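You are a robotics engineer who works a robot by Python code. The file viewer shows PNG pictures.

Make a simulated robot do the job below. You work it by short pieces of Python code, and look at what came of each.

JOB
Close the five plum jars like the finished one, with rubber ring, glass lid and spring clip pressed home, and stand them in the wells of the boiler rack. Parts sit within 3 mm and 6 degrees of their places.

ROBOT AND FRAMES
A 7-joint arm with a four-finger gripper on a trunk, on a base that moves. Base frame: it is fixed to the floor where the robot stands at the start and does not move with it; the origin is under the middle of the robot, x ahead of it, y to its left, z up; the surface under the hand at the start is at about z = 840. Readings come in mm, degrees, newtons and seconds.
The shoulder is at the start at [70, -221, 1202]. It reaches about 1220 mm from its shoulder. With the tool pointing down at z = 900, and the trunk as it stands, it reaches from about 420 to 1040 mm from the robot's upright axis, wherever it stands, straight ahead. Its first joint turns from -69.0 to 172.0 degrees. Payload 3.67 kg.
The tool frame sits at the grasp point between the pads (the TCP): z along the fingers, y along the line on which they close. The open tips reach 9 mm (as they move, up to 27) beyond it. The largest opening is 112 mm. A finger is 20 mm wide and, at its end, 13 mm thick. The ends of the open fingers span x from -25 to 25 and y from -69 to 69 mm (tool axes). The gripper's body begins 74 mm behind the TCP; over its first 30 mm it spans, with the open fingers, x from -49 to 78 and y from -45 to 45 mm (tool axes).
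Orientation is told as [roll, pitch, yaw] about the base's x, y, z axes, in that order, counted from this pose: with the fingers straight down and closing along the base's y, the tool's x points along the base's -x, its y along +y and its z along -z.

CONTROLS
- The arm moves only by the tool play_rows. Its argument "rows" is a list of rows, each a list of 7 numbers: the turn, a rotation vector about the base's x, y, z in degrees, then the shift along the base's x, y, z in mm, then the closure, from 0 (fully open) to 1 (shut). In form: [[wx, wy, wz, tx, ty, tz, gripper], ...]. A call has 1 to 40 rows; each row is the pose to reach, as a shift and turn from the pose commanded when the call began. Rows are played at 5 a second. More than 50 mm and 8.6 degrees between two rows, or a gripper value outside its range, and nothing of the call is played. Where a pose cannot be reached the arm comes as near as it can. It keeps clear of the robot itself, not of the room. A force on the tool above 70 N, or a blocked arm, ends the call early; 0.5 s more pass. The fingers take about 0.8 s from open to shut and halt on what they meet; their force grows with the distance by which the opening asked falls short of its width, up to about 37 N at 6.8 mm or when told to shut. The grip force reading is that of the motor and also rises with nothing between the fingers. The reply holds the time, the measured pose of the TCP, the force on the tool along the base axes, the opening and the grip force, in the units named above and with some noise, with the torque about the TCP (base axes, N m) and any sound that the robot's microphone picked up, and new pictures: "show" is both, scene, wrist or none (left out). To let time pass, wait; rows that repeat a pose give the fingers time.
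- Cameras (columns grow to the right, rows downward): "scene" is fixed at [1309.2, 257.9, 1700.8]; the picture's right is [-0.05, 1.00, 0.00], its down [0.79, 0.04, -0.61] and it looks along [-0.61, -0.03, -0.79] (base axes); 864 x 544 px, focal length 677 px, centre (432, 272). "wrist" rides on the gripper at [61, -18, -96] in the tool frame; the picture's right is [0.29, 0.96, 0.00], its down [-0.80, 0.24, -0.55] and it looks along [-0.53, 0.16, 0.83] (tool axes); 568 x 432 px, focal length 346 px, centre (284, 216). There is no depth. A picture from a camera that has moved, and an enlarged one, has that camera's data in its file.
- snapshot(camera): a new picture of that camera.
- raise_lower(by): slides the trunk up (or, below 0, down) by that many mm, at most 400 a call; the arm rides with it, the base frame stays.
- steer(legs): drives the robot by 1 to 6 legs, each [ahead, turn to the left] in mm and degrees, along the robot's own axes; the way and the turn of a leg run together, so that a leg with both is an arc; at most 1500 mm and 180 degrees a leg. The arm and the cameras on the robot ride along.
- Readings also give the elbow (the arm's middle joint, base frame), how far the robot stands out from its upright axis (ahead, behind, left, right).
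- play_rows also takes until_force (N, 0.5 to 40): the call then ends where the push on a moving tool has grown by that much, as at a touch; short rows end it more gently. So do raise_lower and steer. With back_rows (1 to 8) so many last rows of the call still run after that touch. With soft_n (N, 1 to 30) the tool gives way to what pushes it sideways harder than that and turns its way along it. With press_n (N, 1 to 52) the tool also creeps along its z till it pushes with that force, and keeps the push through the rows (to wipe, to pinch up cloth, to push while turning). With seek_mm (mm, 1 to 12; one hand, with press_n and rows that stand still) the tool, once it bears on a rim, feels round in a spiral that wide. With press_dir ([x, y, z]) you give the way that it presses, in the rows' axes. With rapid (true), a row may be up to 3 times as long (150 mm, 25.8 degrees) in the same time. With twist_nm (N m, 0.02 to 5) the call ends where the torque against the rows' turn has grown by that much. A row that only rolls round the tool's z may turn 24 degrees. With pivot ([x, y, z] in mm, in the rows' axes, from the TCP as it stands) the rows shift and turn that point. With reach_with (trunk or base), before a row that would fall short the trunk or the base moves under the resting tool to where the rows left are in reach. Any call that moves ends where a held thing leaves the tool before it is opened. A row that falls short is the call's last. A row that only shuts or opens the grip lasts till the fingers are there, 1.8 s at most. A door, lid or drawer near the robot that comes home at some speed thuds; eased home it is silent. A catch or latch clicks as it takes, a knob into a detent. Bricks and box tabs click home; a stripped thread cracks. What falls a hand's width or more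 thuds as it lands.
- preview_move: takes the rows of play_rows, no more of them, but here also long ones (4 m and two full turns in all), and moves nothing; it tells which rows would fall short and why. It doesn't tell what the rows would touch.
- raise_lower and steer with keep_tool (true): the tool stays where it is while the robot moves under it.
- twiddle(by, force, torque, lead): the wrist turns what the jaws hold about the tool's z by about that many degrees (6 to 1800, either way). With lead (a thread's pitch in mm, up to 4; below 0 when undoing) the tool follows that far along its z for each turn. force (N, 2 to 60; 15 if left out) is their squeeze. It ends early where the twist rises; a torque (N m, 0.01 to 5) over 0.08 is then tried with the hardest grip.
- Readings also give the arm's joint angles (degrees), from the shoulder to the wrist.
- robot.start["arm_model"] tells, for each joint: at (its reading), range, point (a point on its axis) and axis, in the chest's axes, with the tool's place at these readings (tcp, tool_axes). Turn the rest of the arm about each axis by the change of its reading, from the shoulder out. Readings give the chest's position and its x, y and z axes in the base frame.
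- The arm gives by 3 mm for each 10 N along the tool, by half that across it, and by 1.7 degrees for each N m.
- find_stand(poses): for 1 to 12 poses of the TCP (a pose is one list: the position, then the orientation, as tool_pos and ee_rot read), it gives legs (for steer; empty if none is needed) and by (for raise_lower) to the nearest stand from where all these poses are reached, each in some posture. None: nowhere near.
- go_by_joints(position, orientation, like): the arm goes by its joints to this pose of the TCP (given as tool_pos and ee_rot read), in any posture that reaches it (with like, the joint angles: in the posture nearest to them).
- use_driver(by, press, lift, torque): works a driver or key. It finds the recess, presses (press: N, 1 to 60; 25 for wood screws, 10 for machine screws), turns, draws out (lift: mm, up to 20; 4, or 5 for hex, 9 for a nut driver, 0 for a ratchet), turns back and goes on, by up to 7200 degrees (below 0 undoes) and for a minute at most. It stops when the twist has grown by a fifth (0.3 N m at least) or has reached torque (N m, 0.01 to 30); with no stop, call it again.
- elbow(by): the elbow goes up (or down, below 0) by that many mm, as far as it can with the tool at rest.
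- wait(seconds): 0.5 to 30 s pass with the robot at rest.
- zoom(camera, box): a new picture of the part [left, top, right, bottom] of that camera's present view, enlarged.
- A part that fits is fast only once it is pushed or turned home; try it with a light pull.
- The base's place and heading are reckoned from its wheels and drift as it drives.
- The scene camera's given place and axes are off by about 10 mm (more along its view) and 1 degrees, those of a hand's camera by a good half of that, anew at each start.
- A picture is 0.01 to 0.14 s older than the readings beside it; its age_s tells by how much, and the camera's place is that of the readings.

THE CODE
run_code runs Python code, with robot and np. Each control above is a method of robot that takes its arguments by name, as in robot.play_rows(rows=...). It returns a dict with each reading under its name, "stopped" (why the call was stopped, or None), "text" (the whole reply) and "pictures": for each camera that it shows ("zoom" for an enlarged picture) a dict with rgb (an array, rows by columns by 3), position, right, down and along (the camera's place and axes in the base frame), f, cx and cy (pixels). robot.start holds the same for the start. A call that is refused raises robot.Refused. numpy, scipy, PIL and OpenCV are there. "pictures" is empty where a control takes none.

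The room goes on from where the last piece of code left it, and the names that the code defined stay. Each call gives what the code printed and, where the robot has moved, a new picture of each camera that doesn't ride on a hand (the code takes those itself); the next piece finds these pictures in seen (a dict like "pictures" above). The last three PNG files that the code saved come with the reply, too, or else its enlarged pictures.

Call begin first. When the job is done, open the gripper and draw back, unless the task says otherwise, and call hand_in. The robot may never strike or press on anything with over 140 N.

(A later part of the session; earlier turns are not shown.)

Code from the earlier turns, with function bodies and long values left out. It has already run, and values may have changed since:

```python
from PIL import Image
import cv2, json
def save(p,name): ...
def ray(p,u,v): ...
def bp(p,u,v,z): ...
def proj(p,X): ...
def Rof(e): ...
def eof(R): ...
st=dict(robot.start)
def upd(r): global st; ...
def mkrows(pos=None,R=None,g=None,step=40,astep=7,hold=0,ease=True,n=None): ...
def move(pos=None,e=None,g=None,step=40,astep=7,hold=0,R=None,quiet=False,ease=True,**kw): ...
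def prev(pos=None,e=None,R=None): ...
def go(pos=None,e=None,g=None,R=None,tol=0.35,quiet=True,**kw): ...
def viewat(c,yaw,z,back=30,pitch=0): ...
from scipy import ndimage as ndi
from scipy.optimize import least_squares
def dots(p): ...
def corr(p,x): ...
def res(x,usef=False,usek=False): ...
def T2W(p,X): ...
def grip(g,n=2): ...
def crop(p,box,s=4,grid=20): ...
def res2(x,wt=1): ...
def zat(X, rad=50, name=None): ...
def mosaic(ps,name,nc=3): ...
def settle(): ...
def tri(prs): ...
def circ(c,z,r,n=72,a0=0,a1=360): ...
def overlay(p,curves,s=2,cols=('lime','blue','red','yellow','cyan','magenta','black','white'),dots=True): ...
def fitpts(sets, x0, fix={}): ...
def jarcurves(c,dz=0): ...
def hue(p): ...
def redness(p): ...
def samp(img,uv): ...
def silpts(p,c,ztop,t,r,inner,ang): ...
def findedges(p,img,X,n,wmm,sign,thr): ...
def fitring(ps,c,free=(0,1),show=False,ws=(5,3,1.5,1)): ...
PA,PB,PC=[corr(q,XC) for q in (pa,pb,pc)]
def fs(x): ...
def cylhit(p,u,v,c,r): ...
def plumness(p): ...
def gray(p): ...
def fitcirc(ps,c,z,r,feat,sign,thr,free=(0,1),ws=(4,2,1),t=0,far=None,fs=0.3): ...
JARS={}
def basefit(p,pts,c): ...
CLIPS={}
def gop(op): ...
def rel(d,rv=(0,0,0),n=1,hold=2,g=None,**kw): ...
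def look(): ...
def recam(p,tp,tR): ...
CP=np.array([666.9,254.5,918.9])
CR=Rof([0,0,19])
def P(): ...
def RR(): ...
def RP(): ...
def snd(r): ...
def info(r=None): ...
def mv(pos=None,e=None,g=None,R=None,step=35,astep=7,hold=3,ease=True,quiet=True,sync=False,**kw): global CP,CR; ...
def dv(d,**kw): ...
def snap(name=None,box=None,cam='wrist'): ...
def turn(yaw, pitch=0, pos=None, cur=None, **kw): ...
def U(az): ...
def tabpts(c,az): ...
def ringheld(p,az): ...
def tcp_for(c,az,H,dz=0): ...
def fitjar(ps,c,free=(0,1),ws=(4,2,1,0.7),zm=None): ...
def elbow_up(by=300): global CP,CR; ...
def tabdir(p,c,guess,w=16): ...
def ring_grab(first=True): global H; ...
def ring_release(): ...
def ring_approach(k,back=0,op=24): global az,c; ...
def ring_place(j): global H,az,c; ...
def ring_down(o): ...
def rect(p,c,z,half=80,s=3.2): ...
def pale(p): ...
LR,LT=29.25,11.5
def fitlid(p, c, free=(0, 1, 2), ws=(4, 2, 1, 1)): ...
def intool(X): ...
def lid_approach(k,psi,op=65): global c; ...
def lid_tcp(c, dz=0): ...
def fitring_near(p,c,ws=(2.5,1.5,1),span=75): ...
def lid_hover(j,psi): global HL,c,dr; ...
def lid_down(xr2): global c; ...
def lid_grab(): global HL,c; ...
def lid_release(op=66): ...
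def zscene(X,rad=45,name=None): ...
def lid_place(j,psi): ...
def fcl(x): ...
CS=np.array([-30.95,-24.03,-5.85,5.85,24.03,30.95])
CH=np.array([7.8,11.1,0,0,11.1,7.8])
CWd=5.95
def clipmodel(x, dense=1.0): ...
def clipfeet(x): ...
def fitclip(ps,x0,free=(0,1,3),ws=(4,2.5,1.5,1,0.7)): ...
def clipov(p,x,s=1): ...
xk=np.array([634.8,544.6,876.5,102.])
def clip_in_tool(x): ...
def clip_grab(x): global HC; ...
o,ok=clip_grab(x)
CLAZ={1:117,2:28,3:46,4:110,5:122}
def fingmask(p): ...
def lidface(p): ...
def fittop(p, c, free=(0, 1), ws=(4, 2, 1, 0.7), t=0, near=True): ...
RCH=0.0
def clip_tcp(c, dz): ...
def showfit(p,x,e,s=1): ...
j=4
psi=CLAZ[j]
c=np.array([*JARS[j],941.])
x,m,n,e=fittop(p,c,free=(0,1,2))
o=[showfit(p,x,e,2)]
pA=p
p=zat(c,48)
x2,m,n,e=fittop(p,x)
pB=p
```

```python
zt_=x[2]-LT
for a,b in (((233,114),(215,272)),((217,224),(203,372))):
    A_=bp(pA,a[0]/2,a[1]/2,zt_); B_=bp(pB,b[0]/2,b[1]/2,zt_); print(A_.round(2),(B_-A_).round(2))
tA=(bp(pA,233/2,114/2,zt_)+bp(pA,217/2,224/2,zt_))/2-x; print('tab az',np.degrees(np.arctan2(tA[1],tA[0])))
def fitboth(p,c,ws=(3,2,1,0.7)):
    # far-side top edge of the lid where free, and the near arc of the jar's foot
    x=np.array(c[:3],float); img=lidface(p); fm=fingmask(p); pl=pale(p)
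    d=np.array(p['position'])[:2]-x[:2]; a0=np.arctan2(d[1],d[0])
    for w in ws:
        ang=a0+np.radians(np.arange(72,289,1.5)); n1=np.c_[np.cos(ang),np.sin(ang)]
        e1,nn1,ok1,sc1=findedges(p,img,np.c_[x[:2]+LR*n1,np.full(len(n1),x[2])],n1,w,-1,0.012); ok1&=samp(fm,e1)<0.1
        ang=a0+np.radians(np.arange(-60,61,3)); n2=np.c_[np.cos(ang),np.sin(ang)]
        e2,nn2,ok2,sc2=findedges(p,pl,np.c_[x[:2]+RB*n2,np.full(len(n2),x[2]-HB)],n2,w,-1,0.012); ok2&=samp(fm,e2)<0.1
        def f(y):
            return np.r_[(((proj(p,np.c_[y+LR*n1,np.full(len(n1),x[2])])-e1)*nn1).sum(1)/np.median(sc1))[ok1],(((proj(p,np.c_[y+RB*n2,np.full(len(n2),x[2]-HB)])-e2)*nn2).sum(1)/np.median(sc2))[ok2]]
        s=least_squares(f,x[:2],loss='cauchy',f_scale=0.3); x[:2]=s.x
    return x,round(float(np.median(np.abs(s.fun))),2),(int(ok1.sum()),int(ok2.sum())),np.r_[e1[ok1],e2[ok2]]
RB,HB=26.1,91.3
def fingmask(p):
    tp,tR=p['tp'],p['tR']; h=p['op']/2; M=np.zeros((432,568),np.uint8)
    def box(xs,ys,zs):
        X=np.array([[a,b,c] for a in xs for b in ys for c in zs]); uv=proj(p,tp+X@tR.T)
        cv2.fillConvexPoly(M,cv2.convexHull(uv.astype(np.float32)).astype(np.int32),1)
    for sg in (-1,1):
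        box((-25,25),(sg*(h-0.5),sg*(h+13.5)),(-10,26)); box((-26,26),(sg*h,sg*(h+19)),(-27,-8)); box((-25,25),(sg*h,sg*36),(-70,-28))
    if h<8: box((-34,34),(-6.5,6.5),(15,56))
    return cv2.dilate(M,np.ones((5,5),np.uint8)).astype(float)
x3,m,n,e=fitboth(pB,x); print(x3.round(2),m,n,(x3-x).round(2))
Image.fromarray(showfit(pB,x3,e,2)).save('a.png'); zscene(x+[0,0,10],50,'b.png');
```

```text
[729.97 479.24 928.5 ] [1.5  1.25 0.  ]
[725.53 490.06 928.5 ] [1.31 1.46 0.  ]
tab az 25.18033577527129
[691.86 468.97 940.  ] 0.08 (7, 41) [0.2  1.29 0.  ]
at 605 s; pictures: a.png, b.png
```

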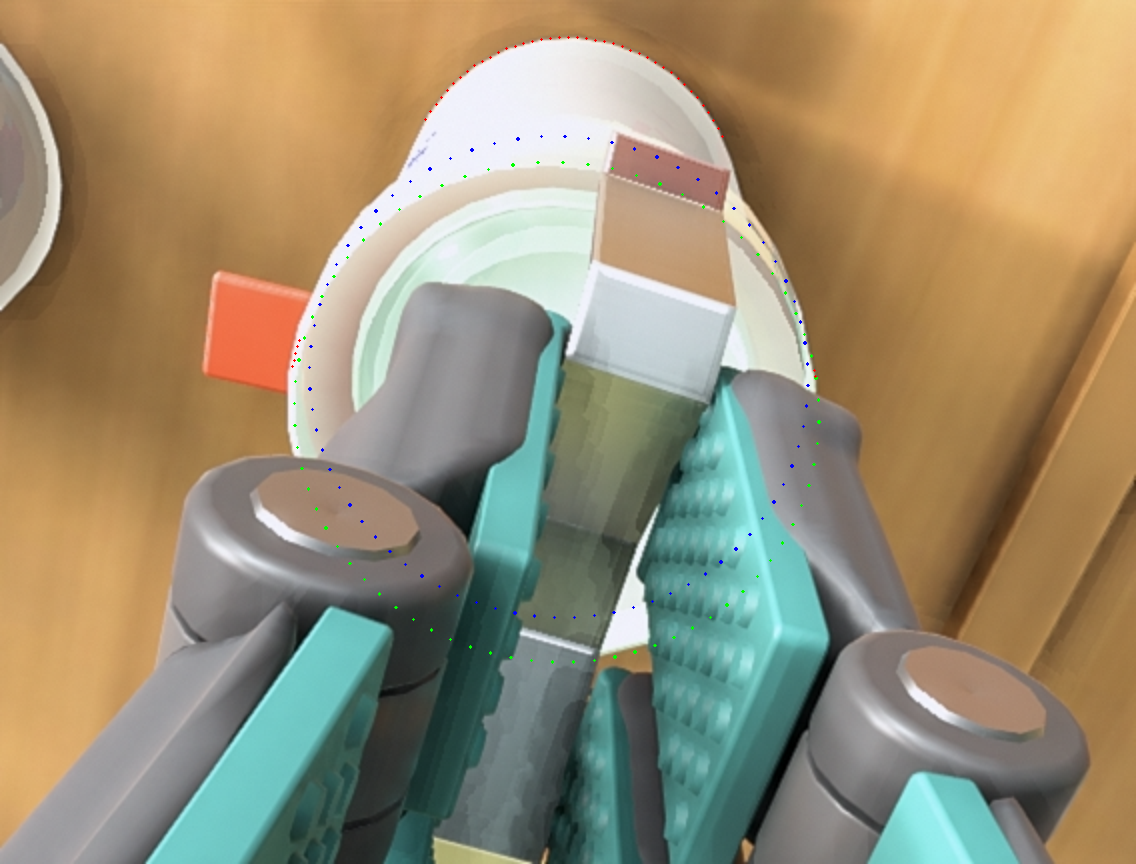

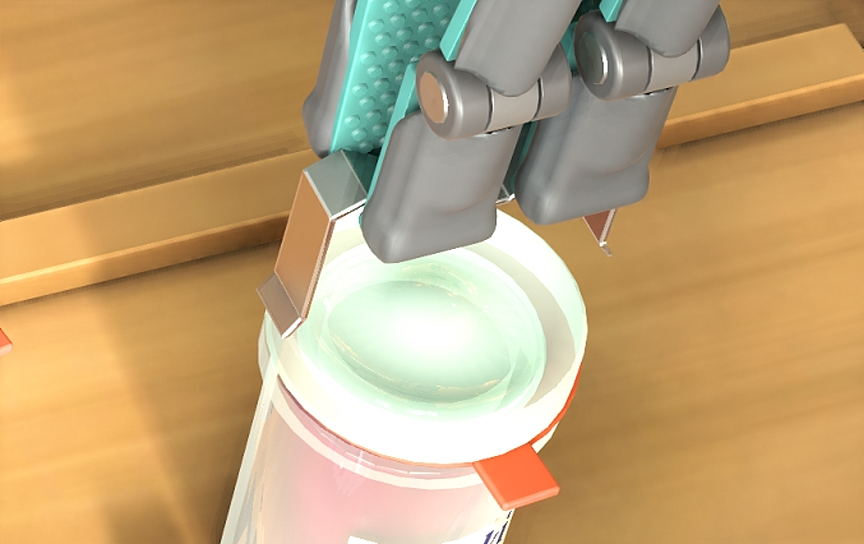

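```python
c=x+[0.8,1.3,0]
mv(clip_tcp(c,33),hold=4)
r=mv(clip_tcp(c,-2),step=1.5,ease=False,hold=0,until_force=4); settle(); info()
print('over home',CP[2]-clip_tcp(c,0)[2])
zat(c,48,'a.png'); zscene(c,50,'b.png');
```

```text
t 610.7 cmd [692.7 468.8 973. ] read [693.7, 468.5, 973.0] [0.0, 0.0, 109.6] F [0.1, -0.5, 2.6] T [-0.06, -0.08, -0.01] op 11.9 gf 34.6 stop stopped in row 22: the force on the tool changed by as much as was asked; the commanded pose now lies on the row's line, as far along as the tool got ['heard: snap']
t 611.2 cmd [692.7 468.8 973. ] read [693.7, 468.6, 973.0] [0.0, 0.1, 109.6] F [-0.11, -1.0, 2.38] T [-0.06, -0.12, -0.03] op 11.9 gf 35.0 stop None 
over home 3.5830576907583236
at 611 s; pictures: scene, a.png, b.png
```

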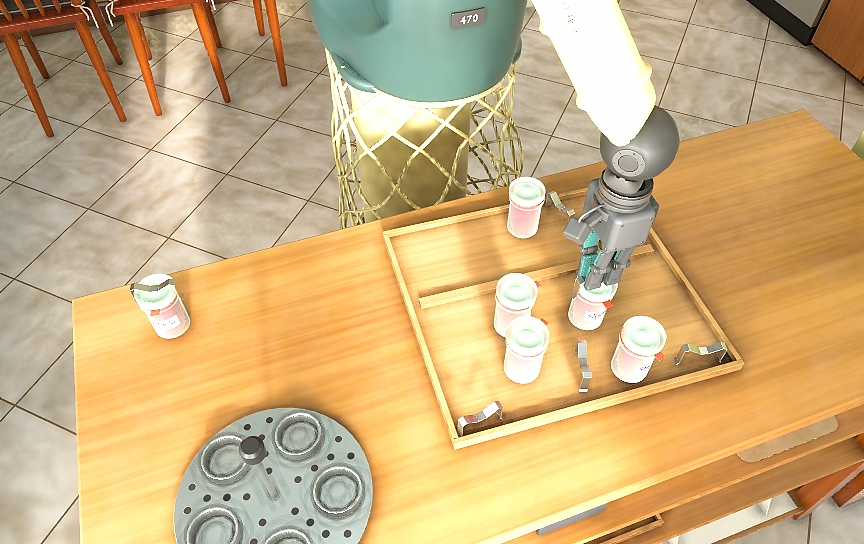

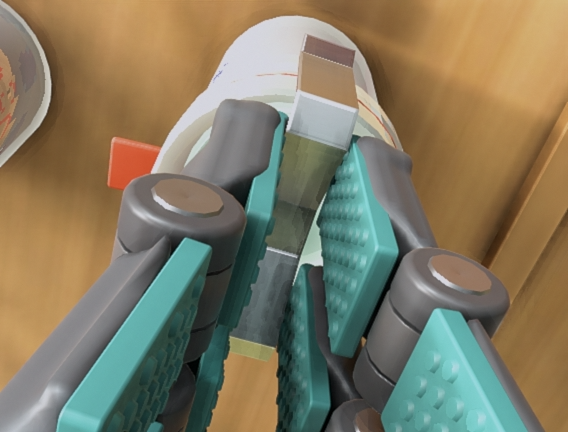

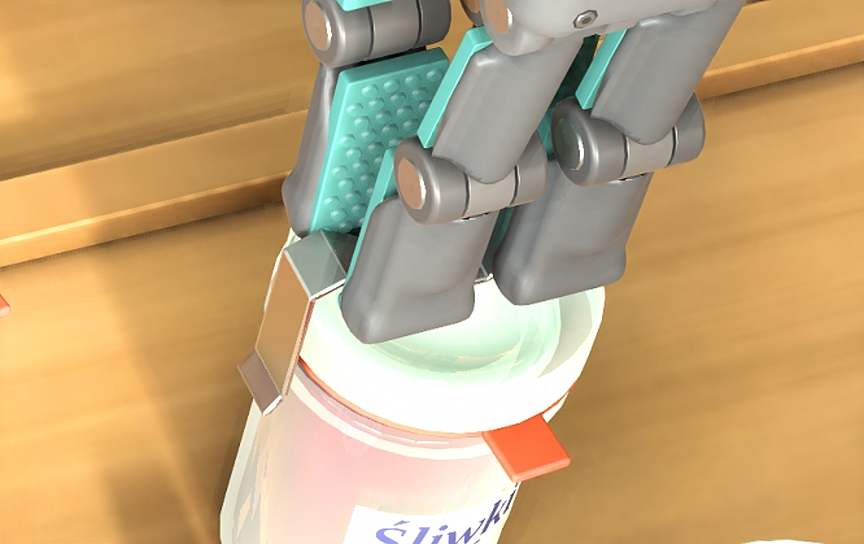

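```python
z0=CP[2]
r=dv([0,0,-10],step=1,ease=False,hold=0,until_force=18); settle(); info(); print('sank',z0-CP[2])
xx=np.r_[CP+CR@HC[:3],psi]; p=zat(xx[:3],42); x2,m,n=fitclip([p],xx,free=range(4),ws=(2,1.5,1,0.7)); print('clip in tool',clip_in_tool(x2).round(2),m,n)
for k in range(5):
    dv([0,0,1],hold=3,quiet=False)
zscene(c-[0,0,40],75,'b.png');
```

```text
t 613.5 cmd [692.7 468.8 972.7] read [693.6, 469.0, 972.7] [0.1, -0.1, 109.7] F [-1.0, -2.4, 4.4] T [-0.05, -0.04, -0.03] op 11.9 gf 34.0 stop stopped in row 9: the force on the tool changed by as much as was asked; the commanded pose now lies on the row's line, as far along as the tool got 
t 614.0 cmd [692.7 468.8 972.7] read [693.6, 468.9, 972.7] [0.1, -0.2, 109.7] F [-0.77, -0.09, 3.5] T [-0.01, -0.08, 0.01] op 11.9 gf 34.4 stop None 
sank 0.2999999999999545
clip in tool [-3.500e-01 -1.000e-02  2.815e+01  0.000e+00] 0.07 55
t 614.8 cmd [692.7 468.8 973.7] read [693.7, 468.8, 972.7] [0.1, -0.2, 109.7] F [-0.33, -0.28, 0.84] T [0.06, 0.0, -0.08] op 11.9 gf 33.9 stop None 
t 615.7 cmd [692.7 468.8 974.7] read [693.2, 468.6, 972.8] [0.2, -0.2, 109.7] F [0.19, -0.26, -2.52] T [0.02, -0.01, 0.02] op 11.9 gf 34.0 stop None 
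t 616.6 cmd [692.7 468.8 975.7] read [692.8, 468.2, 975.0] [0.2, -0.2, 109.7] F [-0.02, 0.01, -3.49] T [0.03, 0.0, -0.02] op 11.9 gf 34.3 stop None 
t 617.5 cmd [692.7 468.8 976.7] read [692.0, 467.8, 973.8] [0.2, -0.2, 109.7] F [-0.22, 0.44, -3.12] T [0.0, 0.01, -0.01] op 11.9 gf 34.5 stop None 
t 618.4 cmd [692.7 468.8 977.7] read [692.9, 468.8, 976.7] [0.2, -0.2, 109.7] F [0.16, 0.07, -2.97] T [0.0, 0.02, -0.01] op 11.9 gf 34.0 stop None
at 618 s; pictures: scene, b.png
```

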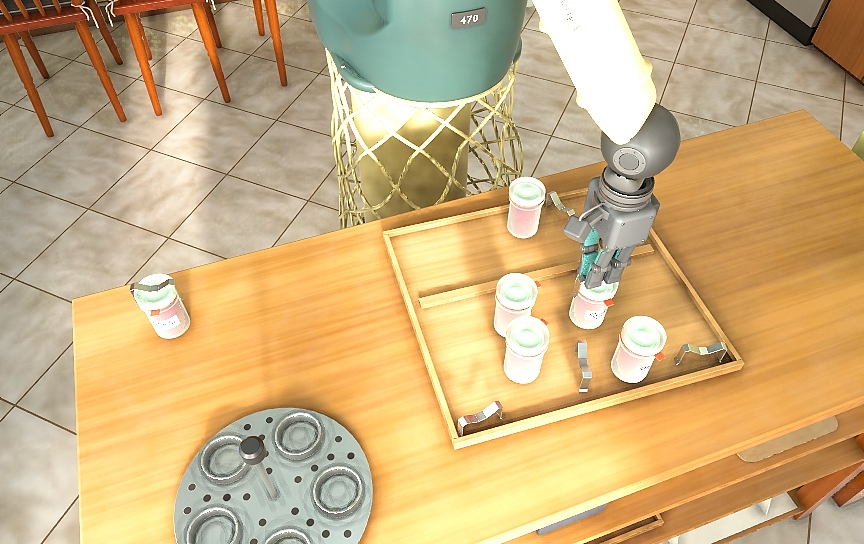

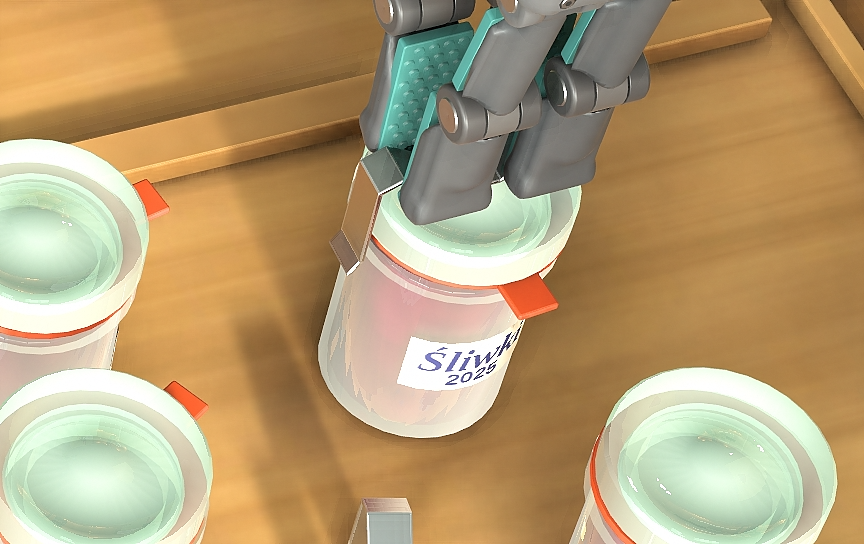

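```python
dv([0,0,-4.2],step=1,ease=False,hold=3,quiet=False)
dv([0,0,0],g=gop(24),hold=3,quiet=False); dv([0,0,40],step=12,g=gop(30),hold=0); dv([0,0,10],g=0)
p=zat(c,48); xl,m,n,e=fittop(p,c,free=(0,1,2),near=False); print(xl.round(2),m,n)
xx=np.r_[c[:2],944,psi]; x2,m,n=fitclip([p],xx,free=range(4),ws=(3,2,1.5,1,0.7)); print(x2.round(2),m,n)
Image.fromarray(clipov(p,x2,2)).save('a.png')
mv([640,480,1100],hold=2)
a=zscene(c-[0,0,20],55); b=zscene([731,-163,913],55); mosaic([a,b],'b.png',2)
```

```text
t 620.1 cmd [692.7 468.8 973.5] read [692.8, 469.3, 973.0] [0.2, -0.2, 109.7] F [-0.15, -0.42, -1.62] T [0.0, -0.01, -0.05] op 11.9 gf 34.3 stop None 
t 621.3 cmd [692.7 468.8 973.5] read [693.0, 469.2, 972.7] [0.2, -0.2, 109.7] F [-0.12, -0.06, -0.5] T [0.03, 0.01, 0.01] op 23.4 gf 0.2 stop None 
[691.99 470.08 941.9 ] 0.03 103
[691.48 469.1  945.56 109.7 ] 0.07 131
at 625 s; pictures: scene, a.png, b.png
```

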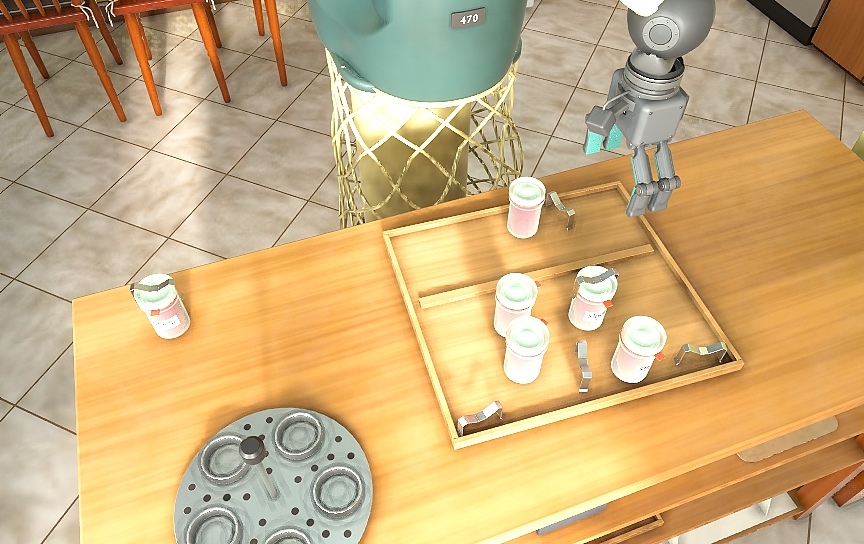

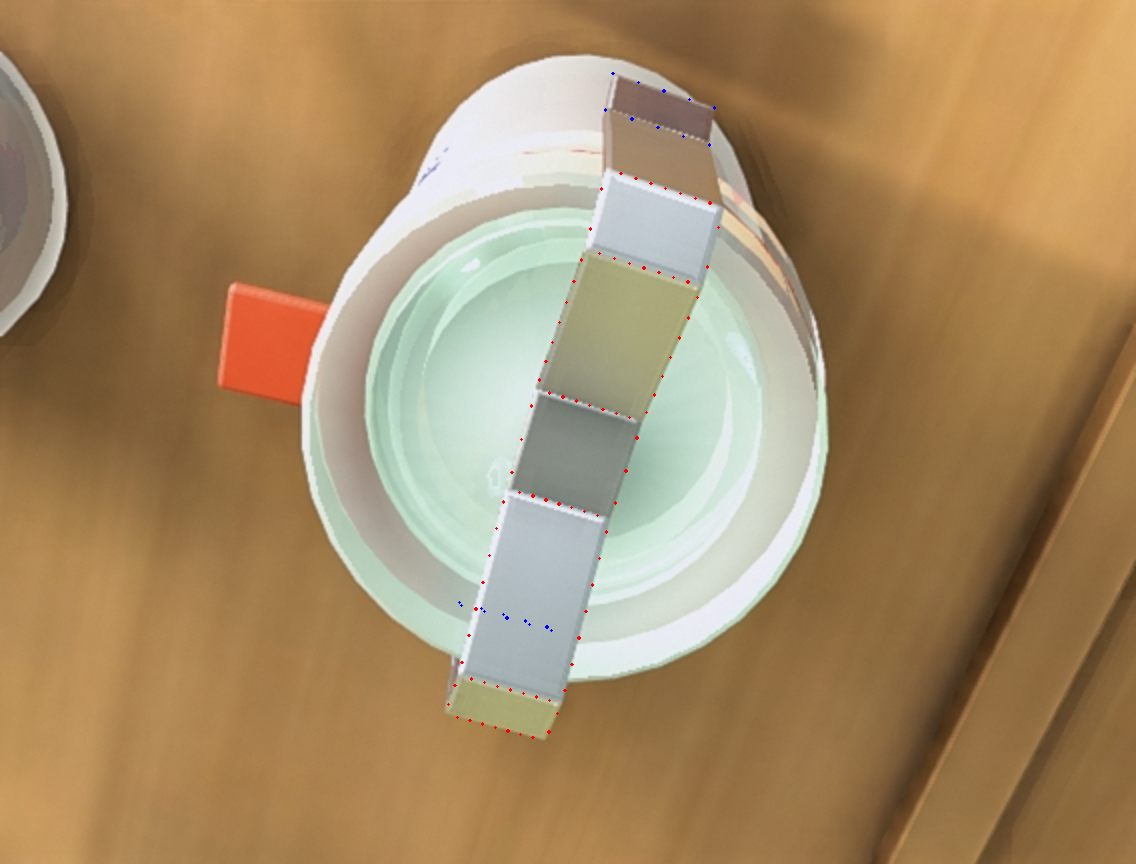

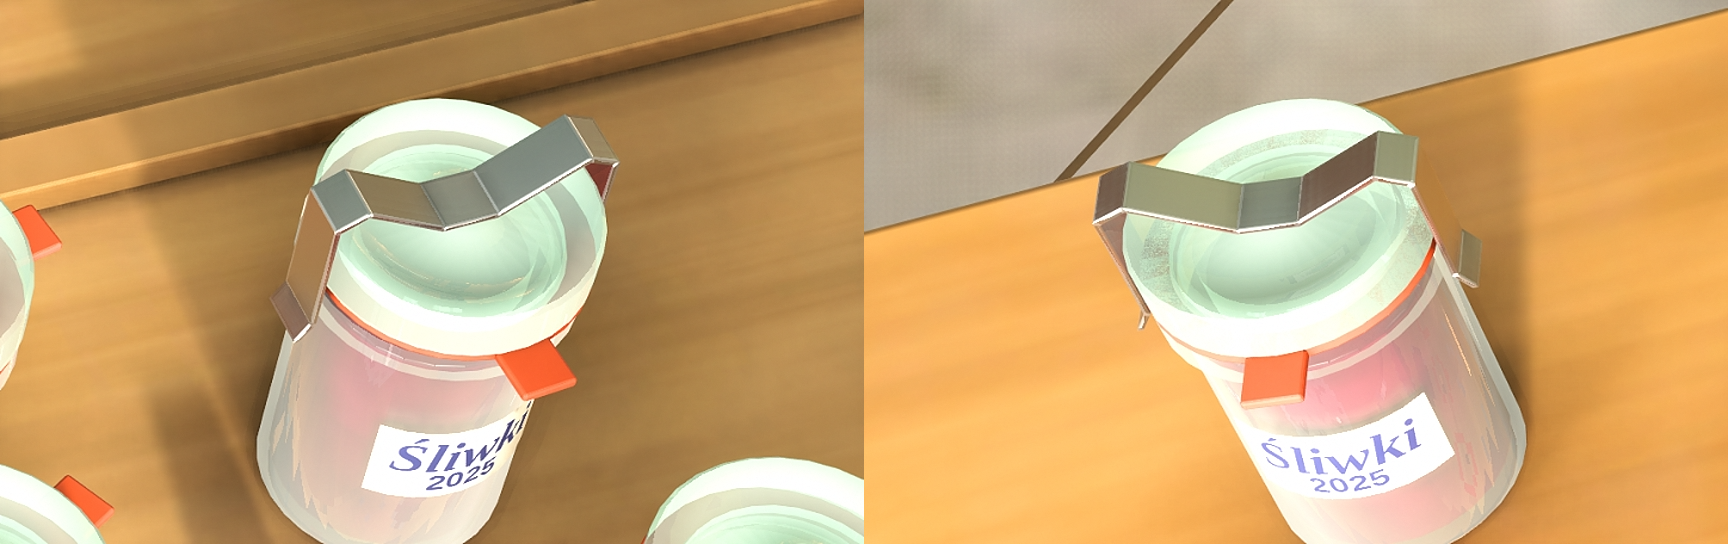

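```python
PA2=dict(PA); PA2['op']=111.8
xl,m,n,e=fittop(PA2,[734,-163,930],free=(0,1,2),near=False); x2,m2,n2=fitclip([PA2],[733,-162.5,934,101.8],free=range(4)); print(xl.round(2),m,n,x2.round(2),m2,n2,'clip over lid',x2[2]-xl[2])
JARS[4]=np.array([691.8,469.6])
def clip_approach(k,psi=None):
    xk=np.r_[CLIPS[k][0]-[2.5,0.3],877,CLIPS[k][1]-1.5]
    if psi is not None: xk[3]=psi
    if CP[2]<1020: mv([CP[0],CP[1],1025],hold=0)
    turn(xk[3],0,[xk[0],xk[1],1030],g=gop(60),sync=True); settle()
    p=zat(xk[:3],50); 
    best=None
    for da in (-4,0,4):
        for du in (-4,0,4):
            for dvv in (-3,0,3):
                x0=xk+np.r_[U(xk[3])*du+U(xk[3]+90)*dvv,da]; x,m,n=fitclip([p],x0,ws=(3,2,1))
                if best is None or m/n**2<best[1]/best[2]**2: best=(x,m,n)
    x=best[0]; print('far',best); o=[clipov(p,x)]
    mv([x[0],x[1],x[2]+85],[0,0,x[3]],g=gop(36),sync=True); settle()
    p=zat(x[:3],42); x,m,n=fitclip([p],x,free=range(4),ws=(3,2,1.5,1,0.7)); print('mid',x.round(2),m,n); o.append(clipov(p,x))
    return x,o
x,o=clip_approach(4); mosaic(o,'a.png',2); print(st['joint angles'],st['elbow'])
```

```text
[ 733.08 -163.05  932.43] 0.03 98 [ 731.92 -163.15  937.75  101.94] 0.14 132 clip over lid 5.3238895935802475
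numpy/_core/fromnumeric.py:3860: RuntimeWarning: Mean of empty slice.
  return _methods._mean(a, axis=axis, dtype=dtype,
numpy/_core/_methods.py:144: RuntimeWarning: invalid value encountered in scalar divide
  ret = ret.dtype.type(ret / rcount)
Traceback (most recent call last):
  File "code86", line 21, in <module>
    x,o=clip_approach(4); mosaic(o,'a.png',2); print(st['joint angles'],st['elbow'])
        ~~~~~~~~~~~~~^^^
  File "code86", line 16, in clip_approach
    if best is None or m/n**2<best[1]/best[2]**2: best=(x,m,n)
                       ~^~~~~
ZeroDivisionError: float division by zero
at 628 s; pictures: scene, 757_zoom.png
```

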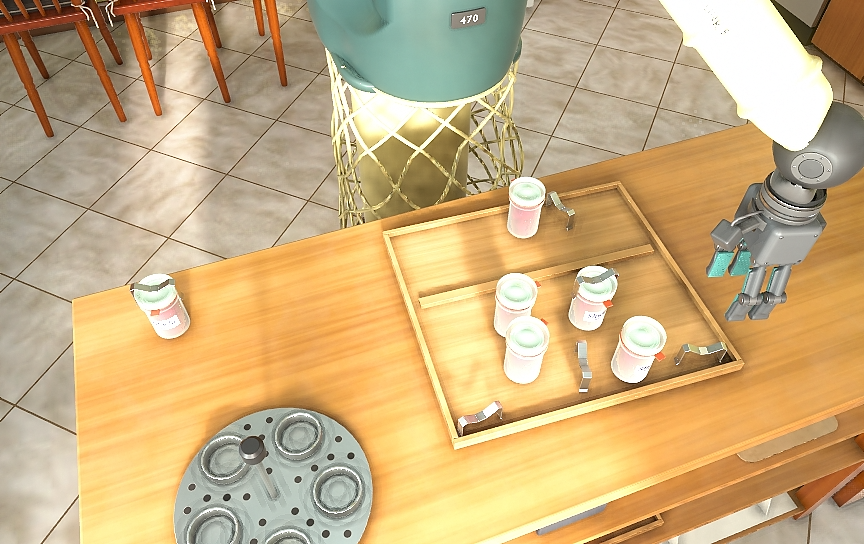

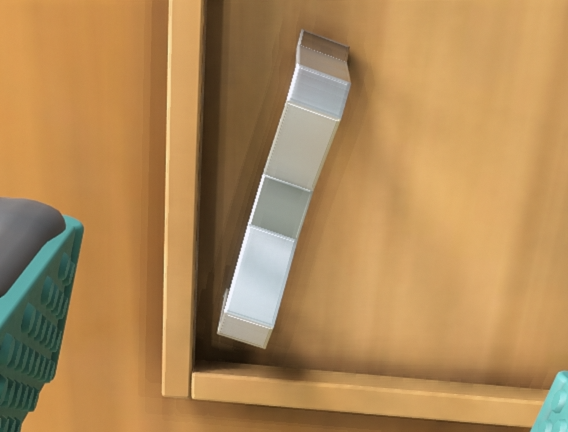

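```python
def clip_approach(k,psi=None):
    xk=np.r_[CLIPS[k][0]-[1.5,0.3],877,CLIPS[k][1]-1]
    if psi is not None: xk[3]=psi
    if CP[2]<1020: mv([CP[0],CP[1],1025],hold=0)
    turn(xk[3],0,[xk[0],xk[1],1030],g=gop(60),sync=True); settle()
    p=zat(xk[:3],50); best=None
    for da in (0,-4,4):
        for du in (0,-4,4):
            for dvv in (0,-3,3):
                try: x,m,n=fitclip([p],xk+np.r_[U(xk[3])*du+U(xk[3]+90)*dvv,da],ws=(3,2,1))
                except Exception: continue
                if n>90 and (best is None or (m+0.1)/n**2<(best[1]+0.1)/best[2]**2): best=(x,m,n)
    x=best[0]; print('far',best); o=[clipov(p,x)]
    mv([x[0],x[1],x[2]+85],[0,0,x[3]],g=gop(36),sync=True); settle()
    p=zat(x[:3],42); x,m,n=fitclip([p],x,free=range(4),ws=(3,2,1.5,1,0.7)); print('mid',x.round(2),m,n); o.append(clipov(p,x))
    return x,o
import warnings; warnings.filterwarnings('ignore')
x,o=clip_approach(4); o2,ok=clip_grab(x); print(ok,HC); mosaic(o+o2,'a.png',3); print(st['joint angles'],st['elbow'])
```

```text
far (array([760.79346834, 625.92155577, 877.        ,  96.12354624]), 0.12, 132)
mid [761.28 624.92 878.93  95.99] 0.07 132
near [-0.41  0.77 46.47 -0.28] [760.5 625.2 878.5  95.7] 0.08 131
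down [-0.05 -0.65 29.38  0.14] 0.11 130
down [-1.03  0.44 28.5   0.19] 0.09 125
down [1.000e-02 5.500e-01 2.833e+01 2.100e-01] 0.11 124
t 640.1 cmd [760.6 626.3 906.1] read [760.9, 626.5, 907.4] [0.2, -0.1, 95.9] F [0.0, -0.13, 0.26] T [0.03, 0.01, -0.04] op 12.0 gf 30.3 stop None 
t 642.0 cmd [760.6 626.3 931.1] read [759.7, 625.5, 932.7] [0.2, -0.1, 95.9] F [-0.16, 0.14, 0.05] T [0.02, -0.01, 0.0] op 12.0 gf 30.3 stop None 
held [ 0.08  0.13 29.95  0.18] 0.09 63
True [1.11294474e-02 0.00000000e+00 2.83296228e+01 0.00000000e+00]
[124.5, -14.0, 25.5, 80.0, -18.4, -45.9, -35.5] [567.9, 310.5, 1459.9]
at 642 s; pictures: scene, a.png
```

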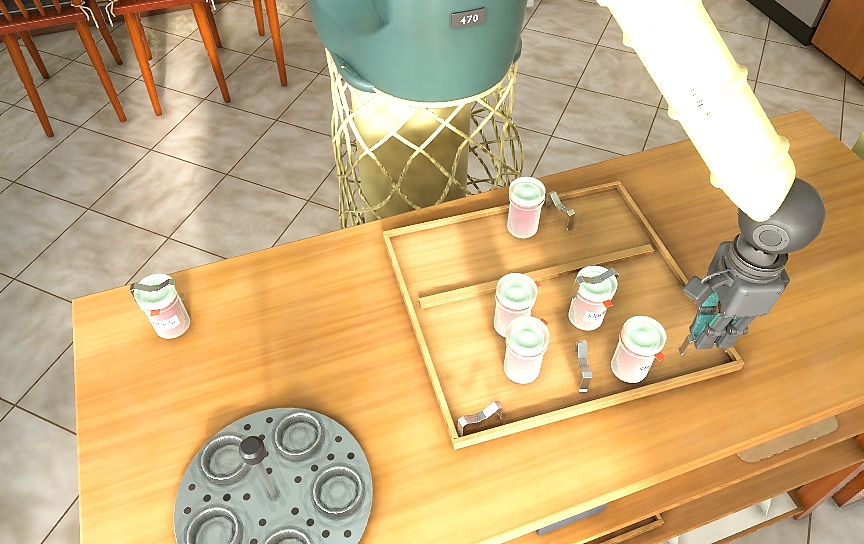

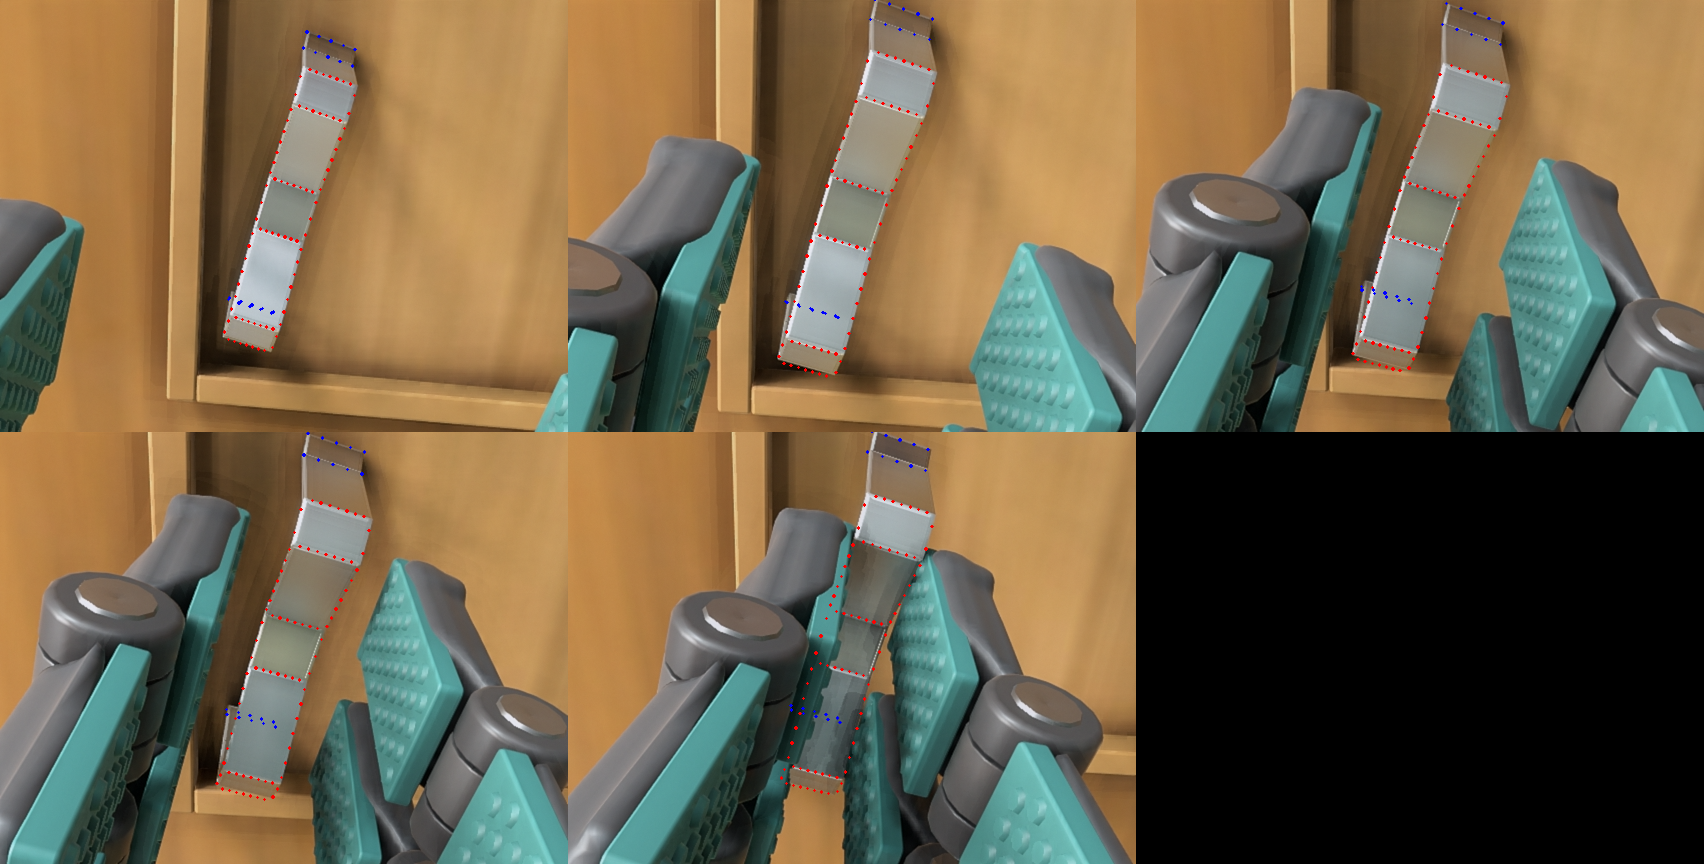

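```python
HC=np.array([0.05,0.15,29.4,0])
def clip_hover(j,psi):
    global c
    c=np.array([*JARS[j],941.])
    mv([CP[0],CP[1],1030],hold=0)
    turn(psi,0,c+U(psi)*38+[0,0,92],sync=True)
    mv(clip_tcp(c,52)+U(psi)*38,[0,0,psi],sync=True); settle()
    p=zat(c,48); x,m,n,e=fittop(p,c,free=(0,1,2)); print('lid',x.round(2),m,n); o=[showfit(p,x,e)]
    ok=m<0.12 and abs(x[2]-941)<3.5
    c=x.copy()
    for it in range(2):
        mv(clip_tcp(c,38-2*it),step=15,hold=4)
        p=zat(c,48); x3,m,n,e=fitboth(p,c); print('again',(x3-c).round(2),m,n); sh=np.linalg.norm(x3-c); c=x3
        if sh<0.7: break
    o.append(showfit(p,x3,e))
    return o,ok and np.linalg.norm(c-x)<3 and m<0.2
def clip_press():
    mv(clip_tcp(c,34),hold=3)
    r=mv(clip_tcp(c,-2),step=1.5,ease=False,hold=0,until_force=4); heard=snd(r); settle()
    h=CP[2]-clip_tcp(c,0)[2]; print('over home',round(h,2),st.get('mean force'))
    if h>8: return False
    z0=CP[2]
    r=dv([0,0,-10],step=1,ease=False,hold=0,until_force=18); heard+=snd(r); settle(); print('sank',round(z0-CP[2],2),st.get('mean force'))
    z1=CP[2]
    dv([0,0,4.5],step=1,ease=False,hold=4); F=st['mean force'][2]; print('pull',F,heard)
    mv([CP[0],CP[1],z1+0.3],step=1,ease=False,hold=3,quiet=False)
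    return F<-2.2
def clip_release(j):
    dv([0,0,0],g=gop(24),hold=3); dv([0,0,40],step=12,g=gop(30),hold=0); dv([0,0,10],g=gop(80))
    p=zat(c,48); xl,m,n,e=fittop(p,c,free=(0,1,2),near=False)
    x2,m2,n2=fitclip([p],np.r_[c[:2],c[2]+4,eof(CR)[2]],free=range(4),ws=(3,2,1.5,1,0.7)); print('lid',xl.round(2),m,n,'clip',x2.round(2),m2,n2)
    JARS[j]=(xl[:2]+x2[:2])/2; CLAZ[j]=x2[3]%180
    return clipov(p,x2)
o,ok=clip_hover(5,122); print(ok)
if ok: ok=clip_press(); print(ok)
if ok: o.append(clip_release(5))
mosaic(o,'a.png',3); zscene(c,50,'b.png');
```

```text
t 645.3 cmd [ 759.5  555.5 1033. ] read [759.9, 553.7, 1035.6] [0.2, -0.3, 122.2] F [0.15, -0.16, -0.04] T [-0.02, 0.0, -0.02] op 12.0 gf 30.9 stop None 
lid [779.29 523.32 940.43] 0.03 121
again [-1.36 -0.81  0.  ] 0.15 (12, 41)
again [-0.17 -0.07  0.  ] 0.13 (10, 41)
True
t 655.9 cmd [777.8 522.5 973.3] read [778.7, 523.7, 973.3] [-0.4, 0.0, 122.1] F [1.7, 0.4, 1.5] T [0.11, -0.13, -0.01] op 12.0 gf 30.8 stop stopped in row 23: the force on the tool changed by as much as was asked; the commanded pose now lies on the row's line, as far along as the tool got ['heard: snap']
over home 2.27 [1.3, 0.03, 0.92]
t 658.8 cmd [777.8 522.5 973.4] read [778.4, 524.0, 973.4] [0.2, 0.1, 122.2] F [-1.5, -1.1, 4.0] T [0.05, 0.06, -0.03] op 12.0 gf 30.1 stop stopped in row 9: the force on the tool changed by as much as was asked; the commanded pose now lies on the row's line, as far along as the tool got 
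sank -0.1 [-0.99, -0.63, 3.04]
t 661.1 cmd [777.8 522.5 977.9] read [779.4, 523.7, 975.3] [0.2, 0.1, 122.2] F [0.09, -0.31, -2.8] T [-0.01, 0.02, 0.03] op 12.0 gf 29.9 stop None 
pull -2.8 ['heard: snap']
t 662.8 cmd [777.8 522.5 973.7] read [779.4, 523.5, 975.2] [0.0, 0.3, 122.0] F [1.19, -1.09, 2.97] T [-0.06, -0.17, -0.03] op 12.0 gf 30.3 stop None 
True
lid [778.33 522.55 941.64] 0.04 104 clip [778.5  521.23 945.79 122.18] 0.05 132
at 667 s; pictures: scene, a.png, b.png
```

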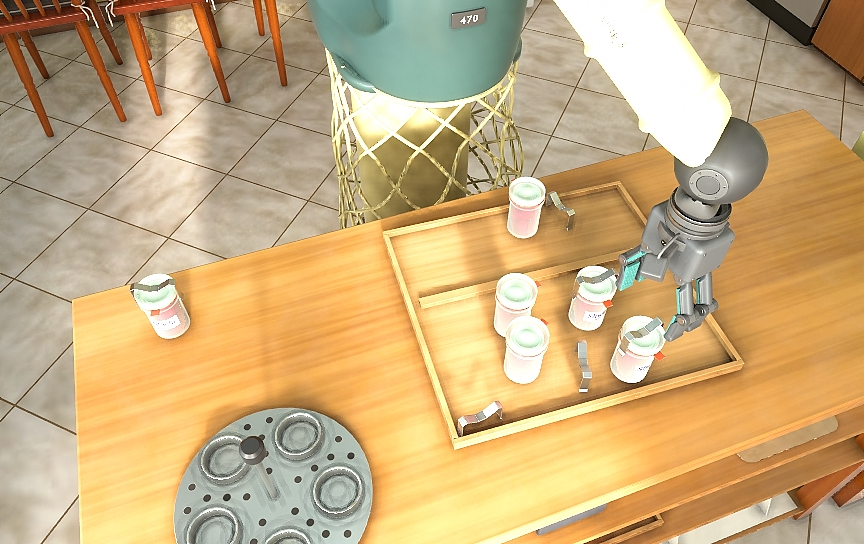

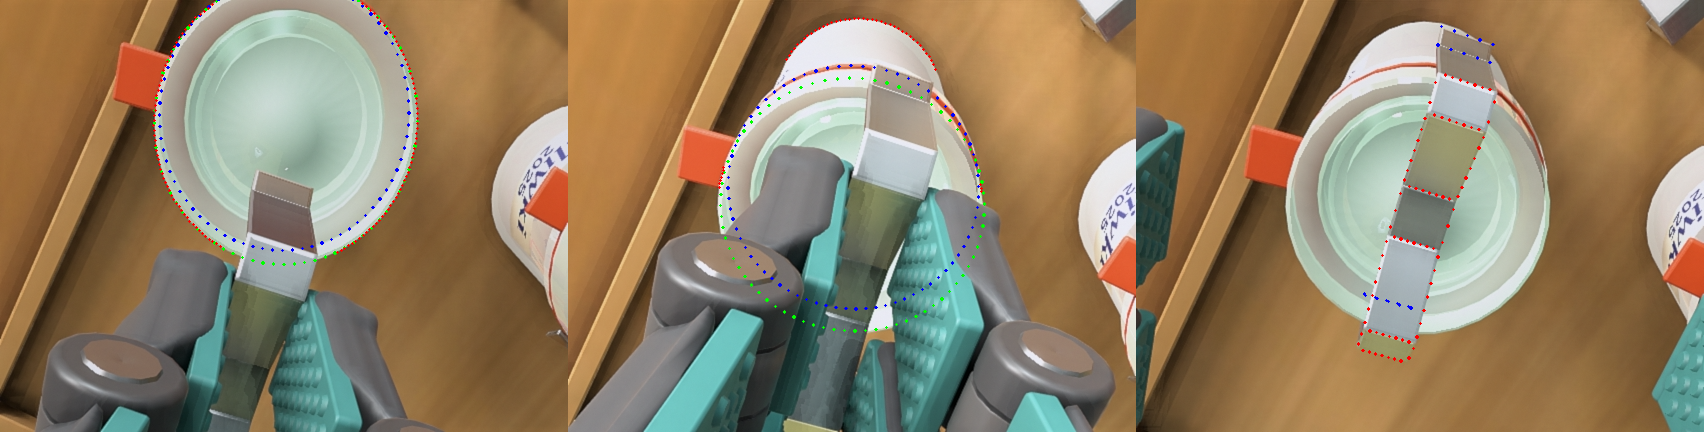

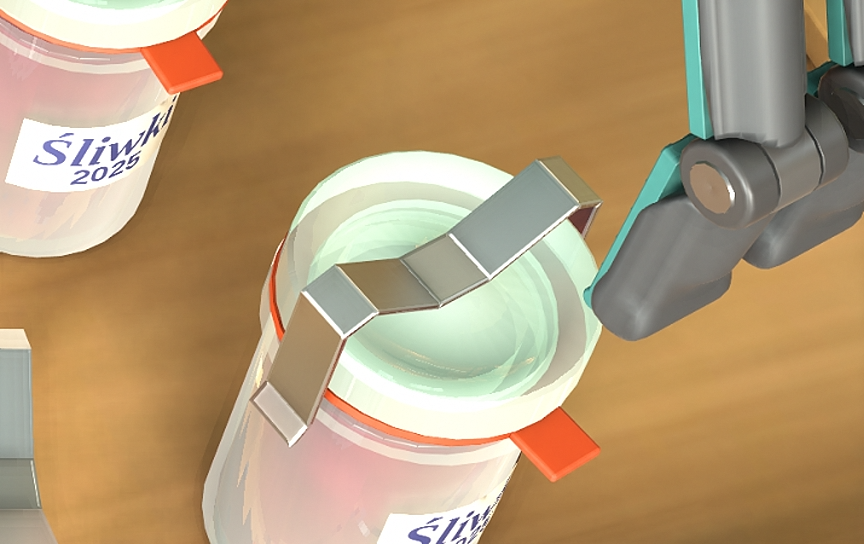

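```python
def clip_grab(x,op=26):
    global HC
    mv([x[0],x[1],x[2]+70],[0,0,x[3]],g=gop(op),step=15,hold=1)
    r=mv([x[0],x[1],x[2]+46],step=5,until_force=3)
    if r['stopped']: return [snap()],False
    p=zat(x[:3],42); x,m,n=fitclip([p],x,free=range(4),ws=(2,1.5,1,0.7)); print('near',clip_in_tool(x).round(2),x.round(1),m,n); o=[clipov(p,x)]
    if m>0.25 or np.abs(clip_in_tool(x)-[0,0,46,0]).max()>3: print('CHECK'); return o,False
    mv([x[0],x[1],x[2]+44],[0,0,x[3]],hold=1)
    r=mv([x[0],x[1],x[2]+28.5],step=3,until_force=2.5)
    if r['stopped']: return o,False
    for it in range(3):
        p=zat(x[:3],42); x,m,n=fitclip([p],x,free=range(4),ws=(1.5,1,0.7)); t=clip_in_tool(x); print('down',t.round(2),m,n)
        if (abs(t[0])<1.2 and abs(t[1])<0.8 and abs(t[2]-28.5)<1.1) or it==2: break
        mv([x[0],x[1],x[2]+28.5],hold=4)
    dv([0,0,0],g=gop(15),hold=1); dv([0,0,0],g=gop(3),hold=4,quiet=False)
    dv([0,0,25],step=8,quiet=False)
    x[2]+=25; p=zat(x[:3],42); x2,m,n=fitclip([p],x,free=range(4),ws=(1.5,1,0.7)); h=clip_in_tool(x2); print('held',h.round(2),m,n); o.append(clipov(p,x2))
    HC=np.r_[(t[0]+2*h[0])/3,0.15,(t[2]+2*h[2])/3,0]
    return o,11<st['opening']<13 and np.abs(h-t).max()<2.5
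x,o=clip_approach(5); o2,ok=clip_grab(x); print(ok,HC); mosaic(o+o2,'a.png',2); print(st['joint angles'],st['elbow'])
```

```text
far (array([878.80804972, 306.6063982 , 877.        , 119.43603362]), 0.12, 132)
mid [878.92 305.36 878.8  119.33] 0.12 132
near [ 1.22 -1.66 46.65 -0.34] [881.  305.1 878.2 119. ] 0.12 132
down [-1.23 -0.12 29.23  0.23] 0.09 132
down [ 0.45  0.21 27.44  0.21] 0.12 128
t 680.5 cmd [880.5 306.2 905.9] read [879.7, 306.3, 906.5] [0.1, -0.1, 119.1] F [-0.13, -0.15, 0.02] T [0.02, -0.02, -0.01] op 12.0 gf 31.4 stop None 
t 682.4 cmd [880.5 306.2 930.9] read [879.1, 306.6, 930.8] [0.0, -0.1, 119.1] F [-0.16, 0.23, 0.16] T [-0.01, -0.01, 0.0] op 12.0 gf 31.7 stop None 
held [ 1.000e-02 -6.000e-02  2.841e+01  1.700e-01] 0.08 63
True [ 0.15633477  0.15       28.08846104  0.        ]
[129.1, 14.1, 17.2, 96.3, -35.1, -40.6, -69.2] [651.0, 66.0, 1499.0]
at 682 s; pictures: scene, a.png
```

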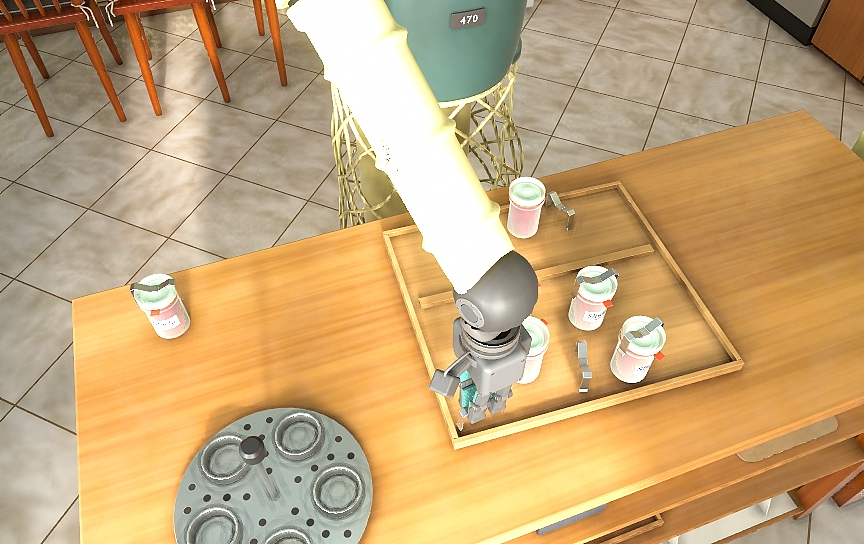

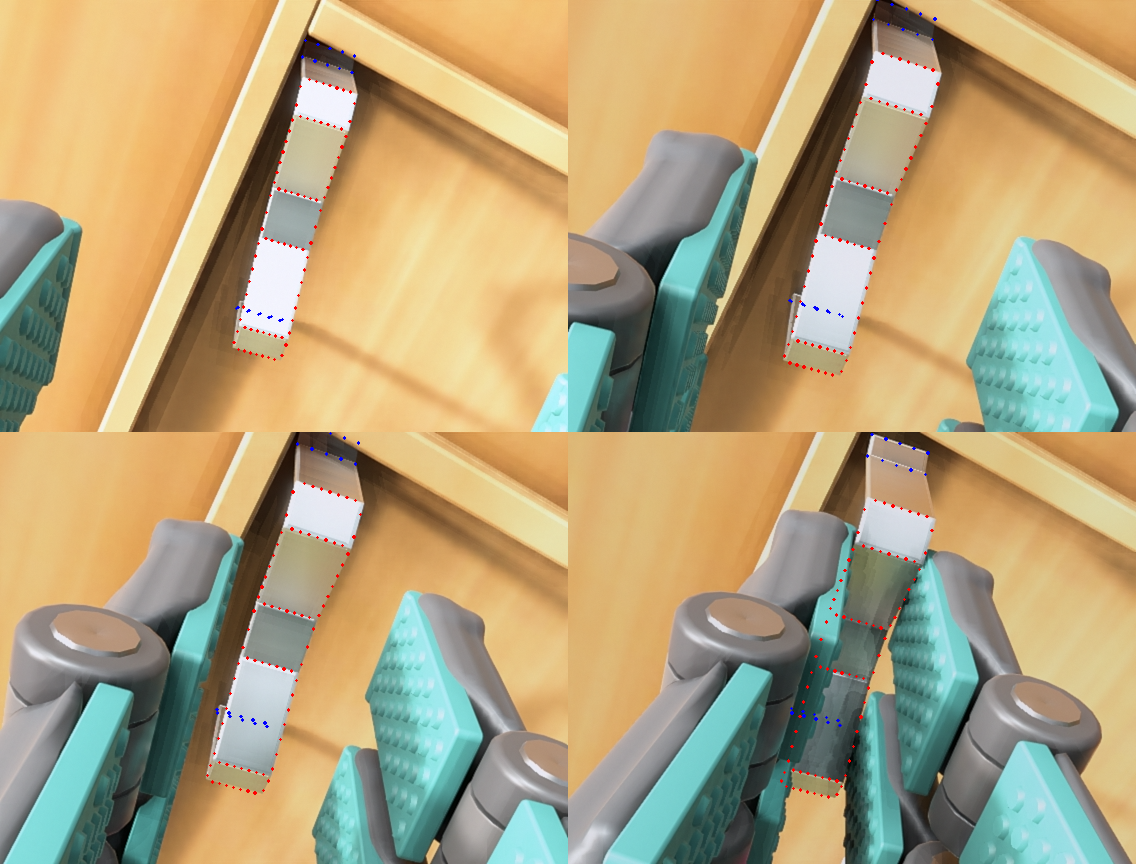

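```python
o,ok=clip_hover(3,46); print(ok)
if ok: ok=clip_press(); print(ok)
if ok: o.append(clip_release(3))
mosaic(o,'a.png',3); zscene(c,50,'b.png');
```

```text
lid [787.22 366.51 940.45] 0.03 119
again [0.83 0.47 0.  ] 0.07 (10, 41)
again [-0.1  -0.24  0.  ] 0.08 (11, 41)
True
t 697.7 cmd [788.3 366.7 972.9] read [788.7, 367.8, 972.9] [0.3, 0.2, 46.2] F [-1.1, -0.9, 1.2] T [0.0, 0.08, -0.01] op 12.0 gf 31.8 stop stopped in row 23: the force on the tool changed by as much as was asked; the commanded pose now lies on the row's line, as far along as the tool got ['heard: snap']
over home 3.16 [-1.47, -0.18, 1.79]
t 700.6 cmd [788.3 366.7 972.9] read [788.4, 368.3, 972.9] [-0.1, 0.2, 46.2] F [-0.1, -2.2, 3.3] T [-0.12, -0.02, -0.03] op 12.0 gf 32.2 stop stopped in row 9: the force on the tool changed by as much as was asked; the commanded pose now lies on the row's line, as far along as the tool got 
sank 0.0 [-0.8, -1.15, 3.03]
pull -3.14 ['heard: snap']
t 704.7 cmd [788.3 366.7 973.2] read [788.2, 368.1, 973.5] [0.2, 0.1, 46.2] F [-1.46, -0.11, 2.95] T [0.0, 0.04, 0.0] op 12.0 gf 31.1 stop None 
True
lid [788.8  367.48 942.33] 0.06 104 clip [788.13 367.13 945.44  45.55] 0.19 124
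at 709 s; pictures: scene, a.png, b.png
```

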